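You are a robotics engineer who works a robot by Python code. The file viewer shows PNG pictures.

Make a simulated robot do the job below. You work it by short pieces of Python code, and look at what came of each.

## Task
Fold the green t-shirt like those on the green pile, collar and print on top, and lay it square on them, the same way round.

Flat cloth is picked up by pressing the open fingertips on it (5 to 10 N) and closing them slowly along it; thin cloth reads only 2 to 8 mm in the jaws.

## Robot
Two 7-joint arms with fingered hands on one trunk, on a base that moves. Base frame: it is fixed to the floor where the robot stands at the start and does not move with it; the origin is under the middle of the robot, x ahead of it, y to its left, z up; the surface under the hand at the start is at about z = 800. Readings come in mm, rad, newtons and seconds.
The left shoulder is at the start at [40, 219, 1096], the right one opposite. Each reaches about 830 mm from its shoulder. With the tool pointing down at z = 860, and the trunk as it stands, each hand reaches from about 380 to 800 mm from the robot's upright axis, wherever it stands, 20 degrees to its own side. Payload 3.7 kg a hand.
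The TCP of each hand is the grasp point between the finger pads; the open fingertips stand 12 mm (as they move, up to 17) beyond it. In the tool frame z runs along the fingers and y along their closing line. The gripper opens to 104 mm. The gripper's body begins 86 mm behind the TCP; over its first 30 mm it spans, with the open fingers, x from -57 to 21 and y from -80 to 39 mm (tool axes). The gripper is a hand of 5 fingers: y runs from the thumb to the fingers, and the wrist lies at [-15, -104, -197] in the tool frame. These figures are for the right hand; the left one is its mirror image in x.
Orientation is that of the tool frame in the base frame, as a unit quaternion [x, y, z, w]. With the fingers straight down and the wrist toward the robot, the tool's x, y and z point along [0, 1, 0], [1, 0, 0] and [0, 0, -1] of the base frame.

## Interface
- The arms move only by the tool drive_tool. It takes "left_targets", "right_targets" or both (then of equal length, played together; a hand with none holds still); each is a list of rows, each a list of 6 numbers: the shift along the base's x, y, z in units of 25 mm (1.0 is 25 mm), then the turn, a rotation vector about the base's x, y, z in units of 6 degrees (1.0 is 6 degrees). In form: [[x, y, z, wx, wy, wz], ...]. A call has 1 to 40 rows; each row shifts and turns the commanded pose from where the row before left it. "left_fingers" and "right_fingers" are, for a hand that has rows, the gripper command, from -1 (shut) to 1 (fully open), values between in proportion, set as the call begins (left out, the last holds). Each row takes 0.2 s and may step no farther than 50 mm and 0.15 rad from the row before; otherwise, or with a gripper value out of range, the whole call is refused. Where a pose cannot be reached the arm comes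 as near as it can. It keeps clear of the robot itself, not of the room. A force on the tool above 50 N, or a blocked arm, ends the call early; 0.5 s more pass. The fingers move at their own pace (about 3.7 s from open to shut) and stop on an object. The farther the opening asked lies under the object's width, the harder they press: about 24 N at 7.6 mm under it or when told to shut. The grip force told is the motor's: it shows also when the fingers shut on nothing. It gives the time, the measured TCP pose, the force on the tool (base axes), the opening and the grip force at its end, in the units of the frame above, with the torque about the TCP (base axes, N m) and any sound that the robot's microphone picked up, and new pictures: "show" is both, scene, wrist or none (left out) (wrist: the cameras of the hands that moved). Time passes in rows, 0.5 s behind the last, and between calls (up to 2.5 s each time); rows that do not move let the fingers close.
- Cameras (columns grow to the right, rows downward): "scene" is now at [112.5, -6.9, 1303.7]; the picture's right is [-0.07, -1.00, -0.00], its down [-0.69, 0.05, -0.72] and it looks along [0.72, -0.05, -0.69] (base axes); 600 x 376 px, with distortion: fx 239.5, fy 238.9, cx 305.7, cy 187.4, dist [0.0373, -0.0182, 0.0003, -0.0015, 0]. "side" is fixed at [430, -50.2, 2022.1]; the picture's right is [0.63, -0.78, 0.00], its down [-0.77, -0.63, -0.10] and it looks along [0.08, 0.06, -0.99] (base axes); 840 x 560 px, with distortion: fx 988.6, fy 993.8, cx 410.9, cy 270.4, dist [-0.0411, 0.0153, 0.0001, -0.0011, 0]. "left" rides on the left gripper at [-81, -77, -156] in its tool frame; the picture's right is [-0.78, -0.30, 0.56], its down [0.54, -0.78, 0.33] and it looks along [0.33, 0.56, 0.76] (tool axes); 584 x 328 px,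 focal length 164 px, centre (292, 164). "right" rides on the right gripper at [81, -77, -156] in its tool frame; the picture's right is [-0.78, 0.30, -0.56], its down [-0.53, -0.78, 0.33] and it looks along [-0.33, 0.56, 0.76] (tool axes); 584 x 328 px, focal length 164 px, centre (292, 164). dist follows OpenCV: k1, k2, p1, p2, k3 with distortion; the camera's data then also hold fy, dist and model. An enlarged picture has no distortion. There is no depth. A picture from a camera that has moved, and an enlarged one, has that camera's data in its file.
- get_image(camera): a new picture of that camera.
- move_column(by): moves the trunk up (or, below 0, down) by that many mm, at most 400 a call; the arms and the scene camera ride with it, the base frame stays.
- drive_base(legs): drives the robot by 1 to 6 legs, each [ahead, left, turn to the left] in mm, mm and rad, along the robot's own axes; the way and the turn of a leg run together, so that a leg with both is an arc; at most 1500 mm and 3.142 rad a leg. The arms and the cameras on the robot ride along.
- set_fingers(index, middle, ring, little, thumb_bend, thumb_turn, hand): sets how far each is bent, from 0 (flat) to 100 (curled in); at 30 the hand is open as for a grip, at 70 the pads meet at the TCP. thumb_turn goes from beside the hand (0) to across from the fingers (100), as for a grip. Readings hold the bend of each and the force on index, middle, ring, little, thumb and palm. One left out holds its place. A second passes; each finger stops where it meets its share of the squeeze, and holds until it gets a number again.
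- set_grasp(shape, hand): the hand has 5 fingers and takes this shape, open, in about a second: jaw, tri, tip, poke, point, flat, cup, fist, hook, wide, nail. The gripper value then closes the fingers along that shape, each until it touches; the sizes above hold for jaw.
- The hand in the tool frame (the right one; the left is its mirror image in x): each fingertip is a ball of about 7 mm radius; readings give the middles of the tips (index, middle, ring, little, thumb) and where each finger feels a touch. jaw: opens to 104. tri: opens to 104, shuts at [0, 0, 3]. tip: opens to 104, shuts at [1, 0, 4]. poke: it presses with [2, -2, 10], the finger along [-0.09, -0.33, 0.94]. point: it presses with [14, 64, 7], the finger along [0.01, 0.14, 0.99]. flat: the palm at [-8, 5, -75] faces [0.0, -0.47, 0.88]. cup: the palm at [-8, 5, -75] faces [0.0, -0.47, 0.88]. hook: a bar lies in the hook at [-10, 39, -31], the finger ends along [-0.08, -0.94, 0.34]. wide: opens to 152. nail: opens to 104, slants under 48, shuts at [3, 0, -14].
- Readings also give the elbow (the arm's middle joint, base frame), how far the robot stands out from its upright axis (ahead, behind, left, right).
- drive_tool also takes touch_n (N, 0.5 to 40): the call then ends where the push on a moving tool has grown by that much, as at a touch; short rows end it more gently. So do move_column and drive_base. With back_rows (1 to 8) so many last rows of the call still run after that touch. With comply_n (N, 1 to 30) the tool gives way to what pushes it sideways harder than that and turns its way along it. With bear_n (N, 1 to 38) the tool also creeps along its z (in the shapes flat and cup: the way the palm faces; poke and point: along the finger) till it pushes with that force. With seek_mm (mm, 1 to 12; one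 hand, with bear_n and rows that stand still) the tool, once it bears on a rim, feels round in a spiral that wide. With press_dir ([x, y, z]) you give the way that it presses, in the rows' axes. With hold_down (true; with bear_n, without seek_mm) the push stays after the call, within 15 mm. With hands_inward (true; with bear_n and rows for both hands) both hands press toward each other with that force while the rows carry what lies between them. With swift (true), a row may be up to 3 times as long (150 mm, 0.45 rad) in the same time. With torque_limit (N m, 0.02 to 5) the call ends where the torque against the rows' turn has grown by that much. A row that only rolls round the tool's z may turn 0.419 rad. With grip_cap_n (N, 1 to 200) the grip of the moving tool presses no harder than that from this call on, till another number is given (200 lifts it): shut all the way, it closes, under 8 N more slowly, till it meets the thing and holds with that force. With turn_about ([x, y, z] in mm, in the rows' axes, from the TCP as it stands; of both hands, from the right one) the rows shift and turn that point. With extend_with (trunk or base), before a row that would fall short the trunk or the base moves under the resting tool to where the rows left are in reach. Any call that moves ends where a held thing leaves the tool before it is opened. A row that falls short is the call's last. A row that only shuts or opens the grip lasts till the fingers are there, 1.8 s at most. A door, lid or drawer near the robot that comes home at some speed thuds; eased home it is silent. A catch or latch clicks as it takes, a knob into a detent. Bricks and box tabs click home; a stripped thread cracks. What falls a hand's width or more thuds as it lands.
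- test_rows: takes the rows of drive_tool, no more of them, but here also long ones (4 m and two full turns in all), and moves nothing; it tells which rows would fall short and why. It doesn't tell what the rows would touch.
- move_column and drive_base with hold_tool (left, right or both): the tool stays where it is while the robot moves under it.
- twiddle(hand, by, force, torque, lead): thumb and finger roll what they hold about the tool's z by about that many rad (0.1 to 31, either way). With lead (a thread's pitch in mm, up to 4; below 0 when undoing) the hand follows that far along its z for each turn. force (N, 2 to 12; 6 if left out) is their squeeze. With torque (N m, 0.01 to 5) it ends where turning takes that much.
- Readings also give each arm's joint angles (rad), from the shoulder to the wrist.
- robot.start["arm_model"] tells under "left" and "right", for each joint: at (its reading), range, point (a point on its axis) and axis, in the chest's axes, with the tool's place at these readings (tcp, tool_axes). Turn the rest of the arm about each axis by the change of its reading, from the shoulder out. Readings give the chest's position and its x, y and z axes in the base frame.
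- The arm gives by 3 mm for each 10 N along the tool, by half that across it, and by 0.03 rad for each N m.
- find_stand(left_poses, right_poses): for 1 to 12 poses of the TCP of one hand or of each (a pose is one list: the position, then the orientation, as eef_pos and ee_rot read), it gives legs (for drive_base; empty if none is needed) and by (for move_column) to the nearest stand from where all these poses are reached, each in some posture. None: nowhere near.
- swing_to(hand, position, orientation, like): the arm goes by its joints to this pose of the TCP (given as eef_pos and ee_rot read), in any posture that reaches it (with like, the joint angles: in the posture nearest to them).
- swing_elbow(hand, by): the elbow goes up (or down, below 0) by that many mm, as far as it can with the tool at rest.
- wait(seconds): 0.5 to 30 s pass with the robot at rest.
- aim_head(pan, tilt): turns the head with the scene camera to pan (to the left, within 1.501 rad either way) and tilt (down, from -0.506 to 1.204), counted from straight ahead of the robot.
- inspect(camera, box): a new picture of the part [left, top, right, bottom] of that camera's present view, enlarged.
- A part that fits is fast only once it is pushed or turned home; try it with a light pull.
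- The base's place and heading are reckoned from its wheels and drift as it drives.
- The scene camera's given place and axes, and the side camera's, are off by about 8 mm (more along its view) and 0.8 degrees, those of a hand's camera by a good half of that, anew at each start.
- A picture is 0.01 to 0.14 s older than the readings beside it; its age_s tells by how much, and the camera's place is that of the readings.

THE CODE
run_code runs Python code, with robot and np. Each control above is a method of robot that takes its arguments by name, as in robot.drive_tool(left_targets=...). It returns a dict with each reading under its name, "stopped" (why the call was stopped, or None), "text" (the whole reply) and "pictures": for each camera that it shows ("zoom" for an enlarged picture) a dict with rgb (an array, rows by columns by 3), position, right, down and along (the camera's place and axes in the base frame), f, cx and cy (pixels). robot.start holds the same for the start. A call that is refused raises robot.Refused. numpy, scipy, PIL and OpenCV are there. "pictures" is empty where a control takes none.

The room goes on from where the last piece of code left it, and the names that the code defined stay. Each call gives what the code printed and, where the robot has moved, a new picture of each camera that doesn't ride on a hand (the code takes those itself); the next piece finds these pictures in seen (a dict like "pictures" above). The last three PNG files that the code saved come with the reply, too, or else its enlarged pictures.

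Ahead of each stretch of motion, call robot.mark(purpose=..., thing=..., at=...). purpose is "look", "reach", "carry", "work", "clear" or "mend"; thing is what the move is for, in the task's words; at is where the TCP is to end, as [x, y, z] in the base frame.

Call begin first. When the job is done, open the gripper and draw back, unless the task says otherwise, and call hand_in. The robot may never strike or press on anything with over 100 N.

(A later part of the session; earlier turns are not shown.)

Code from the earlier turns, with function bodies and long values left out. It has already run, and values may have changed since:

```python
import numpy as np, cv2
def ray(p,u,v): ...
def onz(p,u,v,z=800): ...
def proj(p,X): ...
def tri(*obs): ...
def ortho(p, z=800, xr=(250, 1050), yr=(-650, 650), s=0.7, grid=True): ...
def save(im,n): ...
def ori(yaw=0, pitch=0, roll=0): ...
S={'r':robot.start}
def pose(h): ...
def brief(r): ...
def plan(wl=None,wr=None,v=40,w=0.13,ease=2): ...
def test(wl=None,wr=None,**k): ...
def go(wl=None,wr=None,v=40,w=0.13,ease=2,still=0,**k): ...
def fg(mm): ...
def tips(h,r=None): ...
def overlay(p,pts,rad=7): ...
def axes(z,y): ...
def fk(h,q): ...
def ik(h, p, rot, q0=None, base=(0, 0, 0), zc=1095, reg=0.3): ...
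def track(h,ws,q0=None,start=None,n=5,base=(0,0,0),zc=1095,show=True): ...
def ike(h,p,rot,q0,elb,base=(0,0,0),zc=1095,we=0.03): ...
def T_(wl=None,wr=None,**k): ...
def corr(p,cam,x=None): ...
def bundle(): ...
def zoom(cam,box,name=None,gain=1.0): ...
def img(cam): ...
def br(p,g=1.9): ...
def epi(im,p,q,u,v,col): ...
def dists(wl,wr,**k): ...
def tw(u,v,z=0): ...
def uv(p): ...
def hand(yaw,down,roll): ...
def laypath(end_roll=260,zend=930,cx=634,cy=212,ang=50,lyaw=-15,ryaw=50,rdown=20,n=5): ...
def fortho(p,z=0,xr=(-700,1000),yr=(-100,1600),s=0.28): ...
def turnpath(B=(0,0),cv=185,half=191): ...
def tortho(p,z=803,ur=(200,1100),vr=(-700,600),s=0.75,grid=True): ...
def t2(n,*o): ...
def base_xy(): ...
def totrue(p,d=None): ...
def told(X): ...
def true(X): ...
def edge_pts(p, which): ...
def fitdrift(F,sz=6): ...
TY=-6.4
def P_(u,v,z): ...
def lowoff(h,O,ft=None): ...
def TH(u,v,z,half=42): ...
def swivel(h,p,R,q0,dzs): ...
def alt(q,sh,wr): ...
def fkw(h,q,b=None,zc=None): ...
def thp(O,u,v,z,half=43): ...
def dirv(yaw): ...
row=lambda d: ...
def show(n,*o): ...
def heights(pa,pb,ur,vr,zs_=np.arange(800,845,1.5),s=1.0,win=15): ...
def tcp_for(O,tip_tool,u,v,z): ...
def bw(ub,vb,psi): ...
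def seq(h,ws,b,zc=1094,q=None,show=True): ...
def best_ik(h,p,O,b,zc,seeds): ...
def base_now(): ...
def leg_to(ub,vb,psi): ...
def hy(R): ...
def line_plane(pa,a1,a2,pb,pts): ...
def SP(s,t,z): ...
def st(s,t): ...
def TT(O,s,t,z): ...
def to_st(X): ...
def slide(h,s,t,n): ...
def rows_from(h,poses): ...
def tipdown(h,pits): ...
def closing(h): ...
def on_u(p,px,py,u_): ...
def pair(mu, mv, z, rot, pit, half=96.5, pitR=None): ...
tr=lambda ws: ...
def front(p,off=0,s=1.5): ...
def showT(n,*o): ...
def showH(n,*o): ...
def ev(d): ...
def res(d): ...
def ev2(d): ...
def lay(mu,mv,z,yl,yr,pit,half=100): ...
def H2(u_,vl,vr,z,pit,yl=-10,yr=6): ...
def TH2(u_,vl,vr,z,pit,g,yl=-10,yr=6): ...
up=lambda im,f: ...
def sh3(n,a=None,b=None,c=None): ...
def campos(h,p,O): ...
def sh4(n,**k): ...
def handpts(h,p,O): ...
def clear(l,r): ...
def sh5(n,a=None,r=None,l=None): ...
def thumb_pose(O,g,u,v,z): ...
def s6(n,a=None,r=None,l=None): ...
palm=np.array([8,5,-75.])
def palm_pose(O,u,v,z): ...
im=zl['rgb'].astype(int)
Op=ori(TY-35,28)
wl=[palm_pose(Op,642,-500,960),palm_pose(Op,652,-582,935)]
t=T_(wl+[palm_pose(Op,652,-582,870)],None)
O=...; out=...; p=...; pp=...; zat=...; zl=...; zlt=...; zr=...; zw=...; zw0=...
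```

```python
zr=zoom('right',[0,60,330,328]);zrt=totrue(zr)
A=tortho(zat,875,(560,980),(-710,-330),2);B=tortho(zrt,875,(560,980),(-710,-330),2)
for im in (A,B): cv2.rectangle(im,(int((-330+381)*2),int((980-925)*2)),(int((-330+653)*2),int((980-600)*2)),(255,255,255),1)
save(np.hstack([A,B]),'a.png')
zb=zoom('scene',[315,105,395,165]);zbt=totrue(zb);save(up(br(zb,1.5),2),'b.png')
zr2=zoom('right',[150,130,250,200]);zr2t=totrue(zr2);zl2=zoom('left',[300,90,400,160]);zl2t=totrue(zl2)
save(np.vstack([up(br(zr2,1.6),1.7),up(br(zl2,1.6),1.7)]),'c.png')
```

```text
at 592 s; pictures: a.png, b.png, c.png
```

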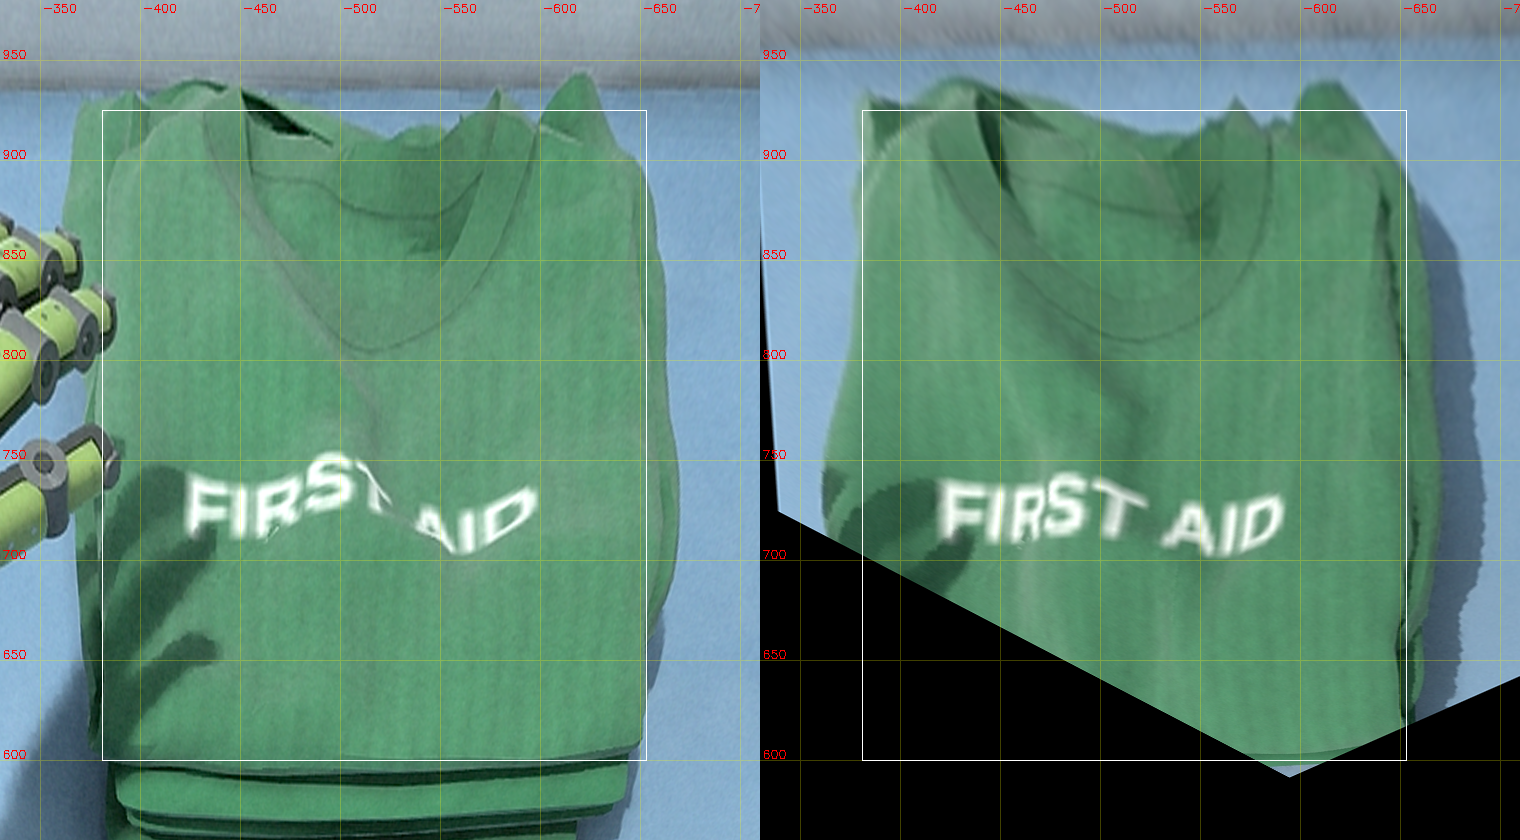

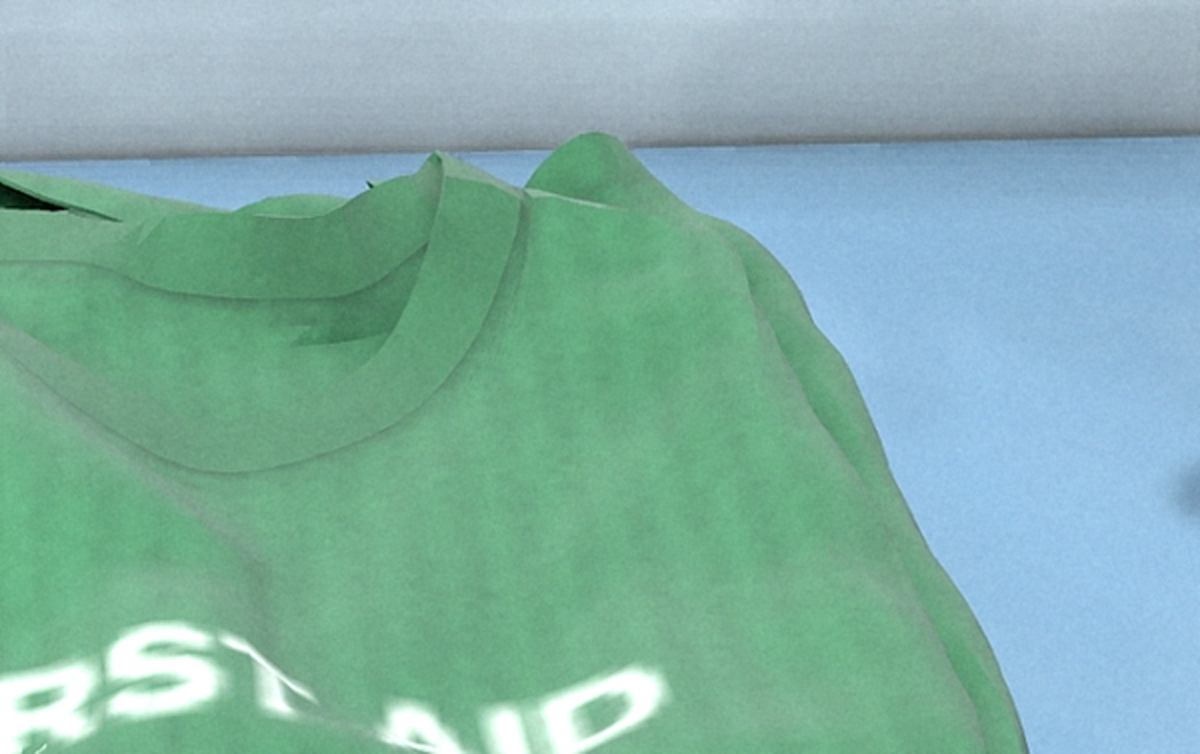

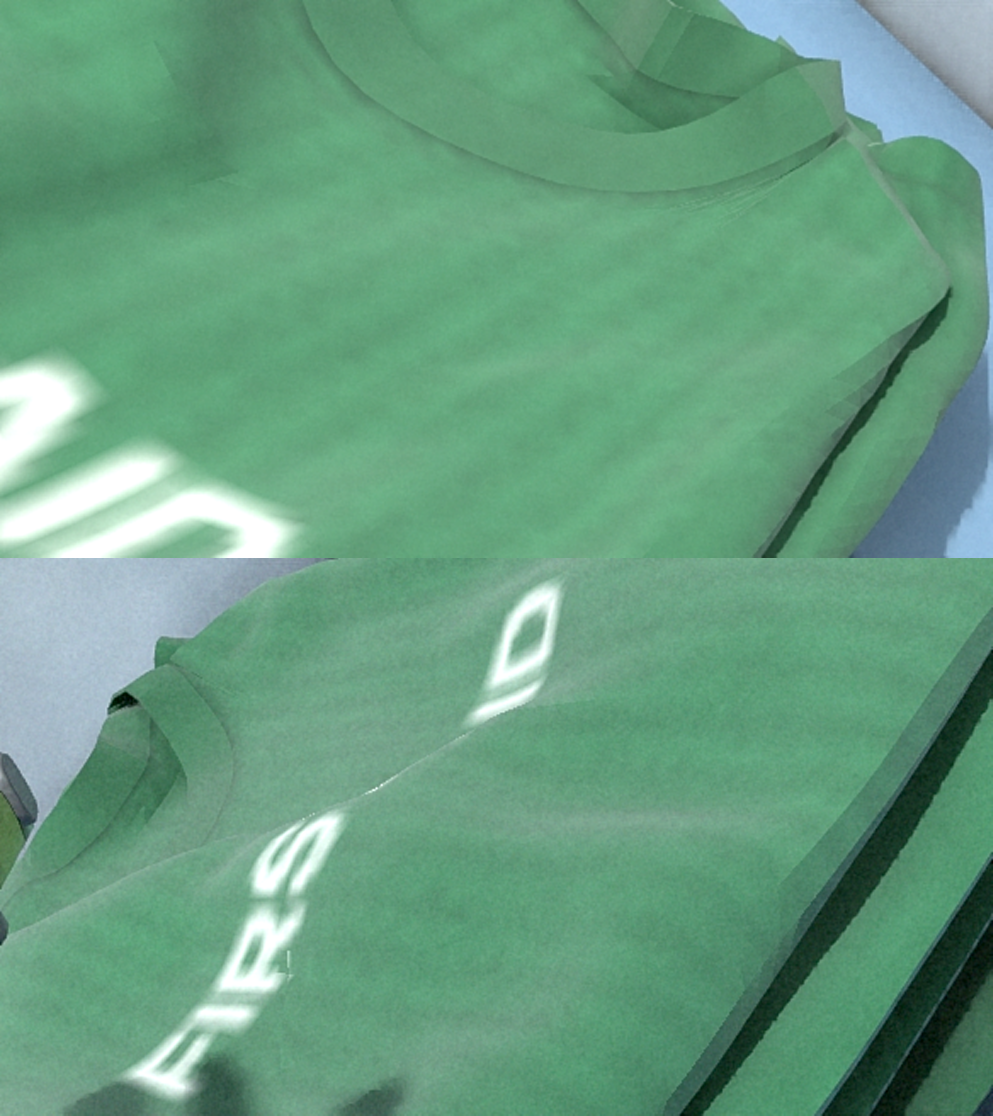

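```python
wl=[palm_pose(ori(TY-30,22),555,-235,1035)];wr=[(P_(745,-700,1065),ori(TY+12,24))]
print(uv(true(S['r']['right_elbow'])))
b=bw(*base_now());p0,O0=pose('right')
q,o=seq('right',[tuple(np.round(uv(true(p))).tolist())+(O,) for p,O in [(p0,O0)]+wr],b)
_,_,pts=ik('right',true(wr[0][0]),wr[0][1],q,b,1094);ev=uv(pts[3])[1]
t=T_(wl,wr)
if 'every row' in t['text'] and ev>-925:
    robot.mark(purpose='clear',thing='green t-shirt on the pile',at=list(map(float,wl[0][0])))
    go(wl,wr,v=22,right_fingers=1,still=3)
    print(uv(true(S['r']['right_elbow'])))
zw=zoom('scene',[245,100,415,228]);zat=totrue(zw)
save(tortho(zat,875,(560,980),(-710,-330),2),'a.png');save(up(br(zw,1.5),2),'c.png')
```

```text
[ 360.49 -910.56 1120.1 ]
   r (755.0, -696.0, 1010.0) [ 1.69  0.97 -1.51  1.65  1.21 -0.86  0.54] e 0 elb [ 361. -908. 1120.]
   r (745.0, -700.0, 1065.0) [ 1.75  1.02 -1.47  1.73  1.16 -0.88  0.62] e 0 elb [ 345. -917. 1130.]
4 4 every row is in reach
t 595.0 stopped: None
  left [538.6, -334.1, 963.6] F [-0.8, 0.4, 0.1] gap 95.9 grip 0.1 ff [0.0, 0.0, 0.0, 0.0, 0.0, 0.1]
  right [648.7, -799.1, 1065.3] F [0.4, 0.3, -0.7] gap 96.6 grip 0.0 ff [0.0, 0.0, 0.0, 0.0, 0.1, 0.0]
   left joints allow a turn about the tool's z of: [0.349, 0.0] | right joints allow a turn about the tool's z of: [2.967, -2.094] | stops so far: 1
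[ 345.44 -919.92 1127.9 ]
at 595 s; pictures: scene, side, a.png, c.png
```

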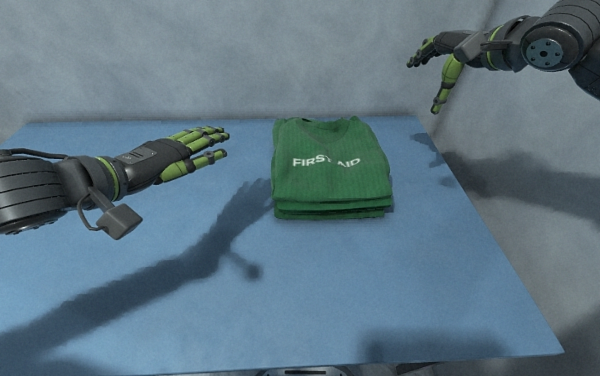

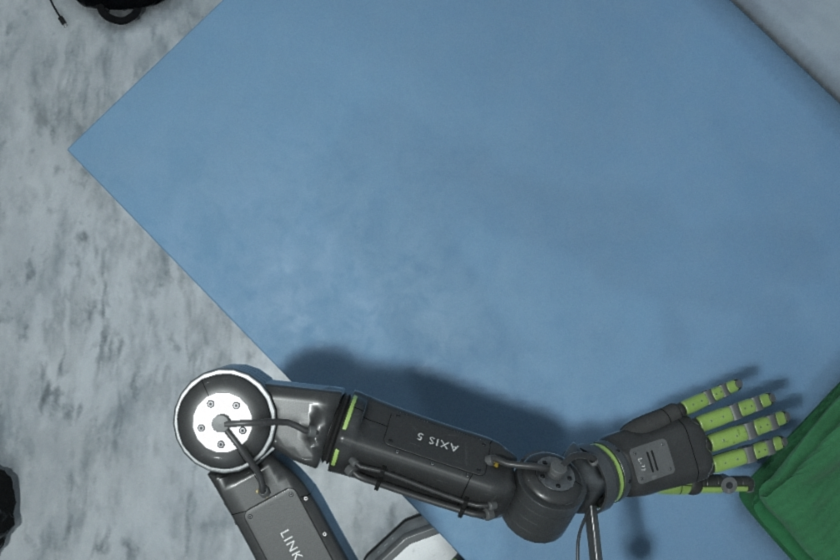

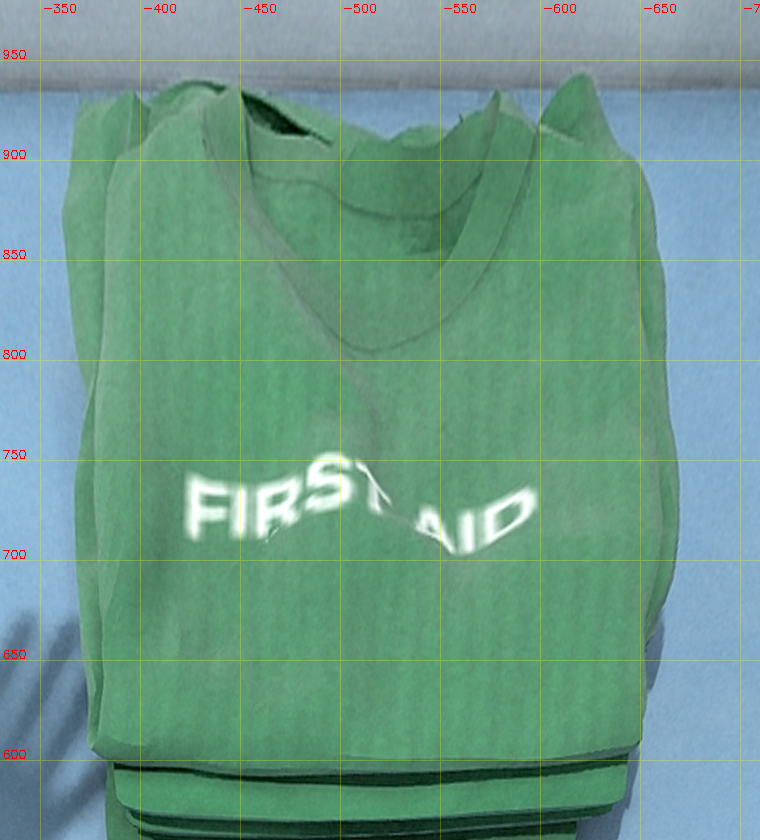

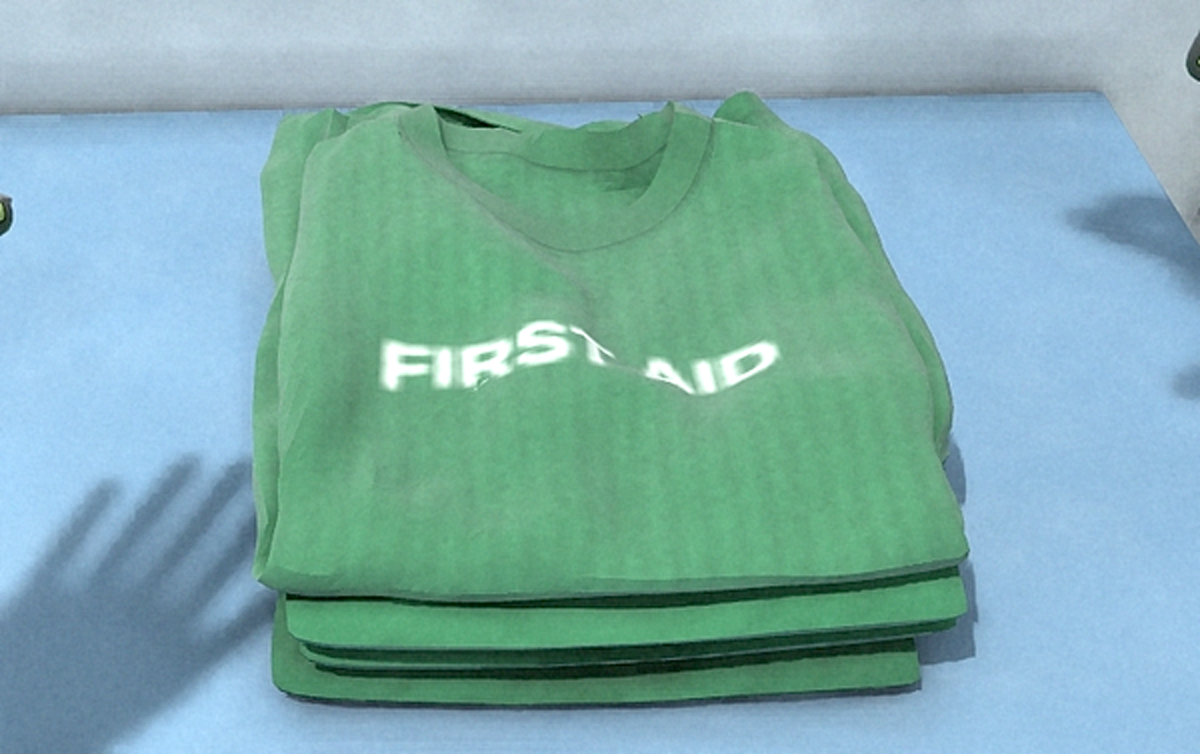

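Request:
hand_in()

```text
Handed in.
```

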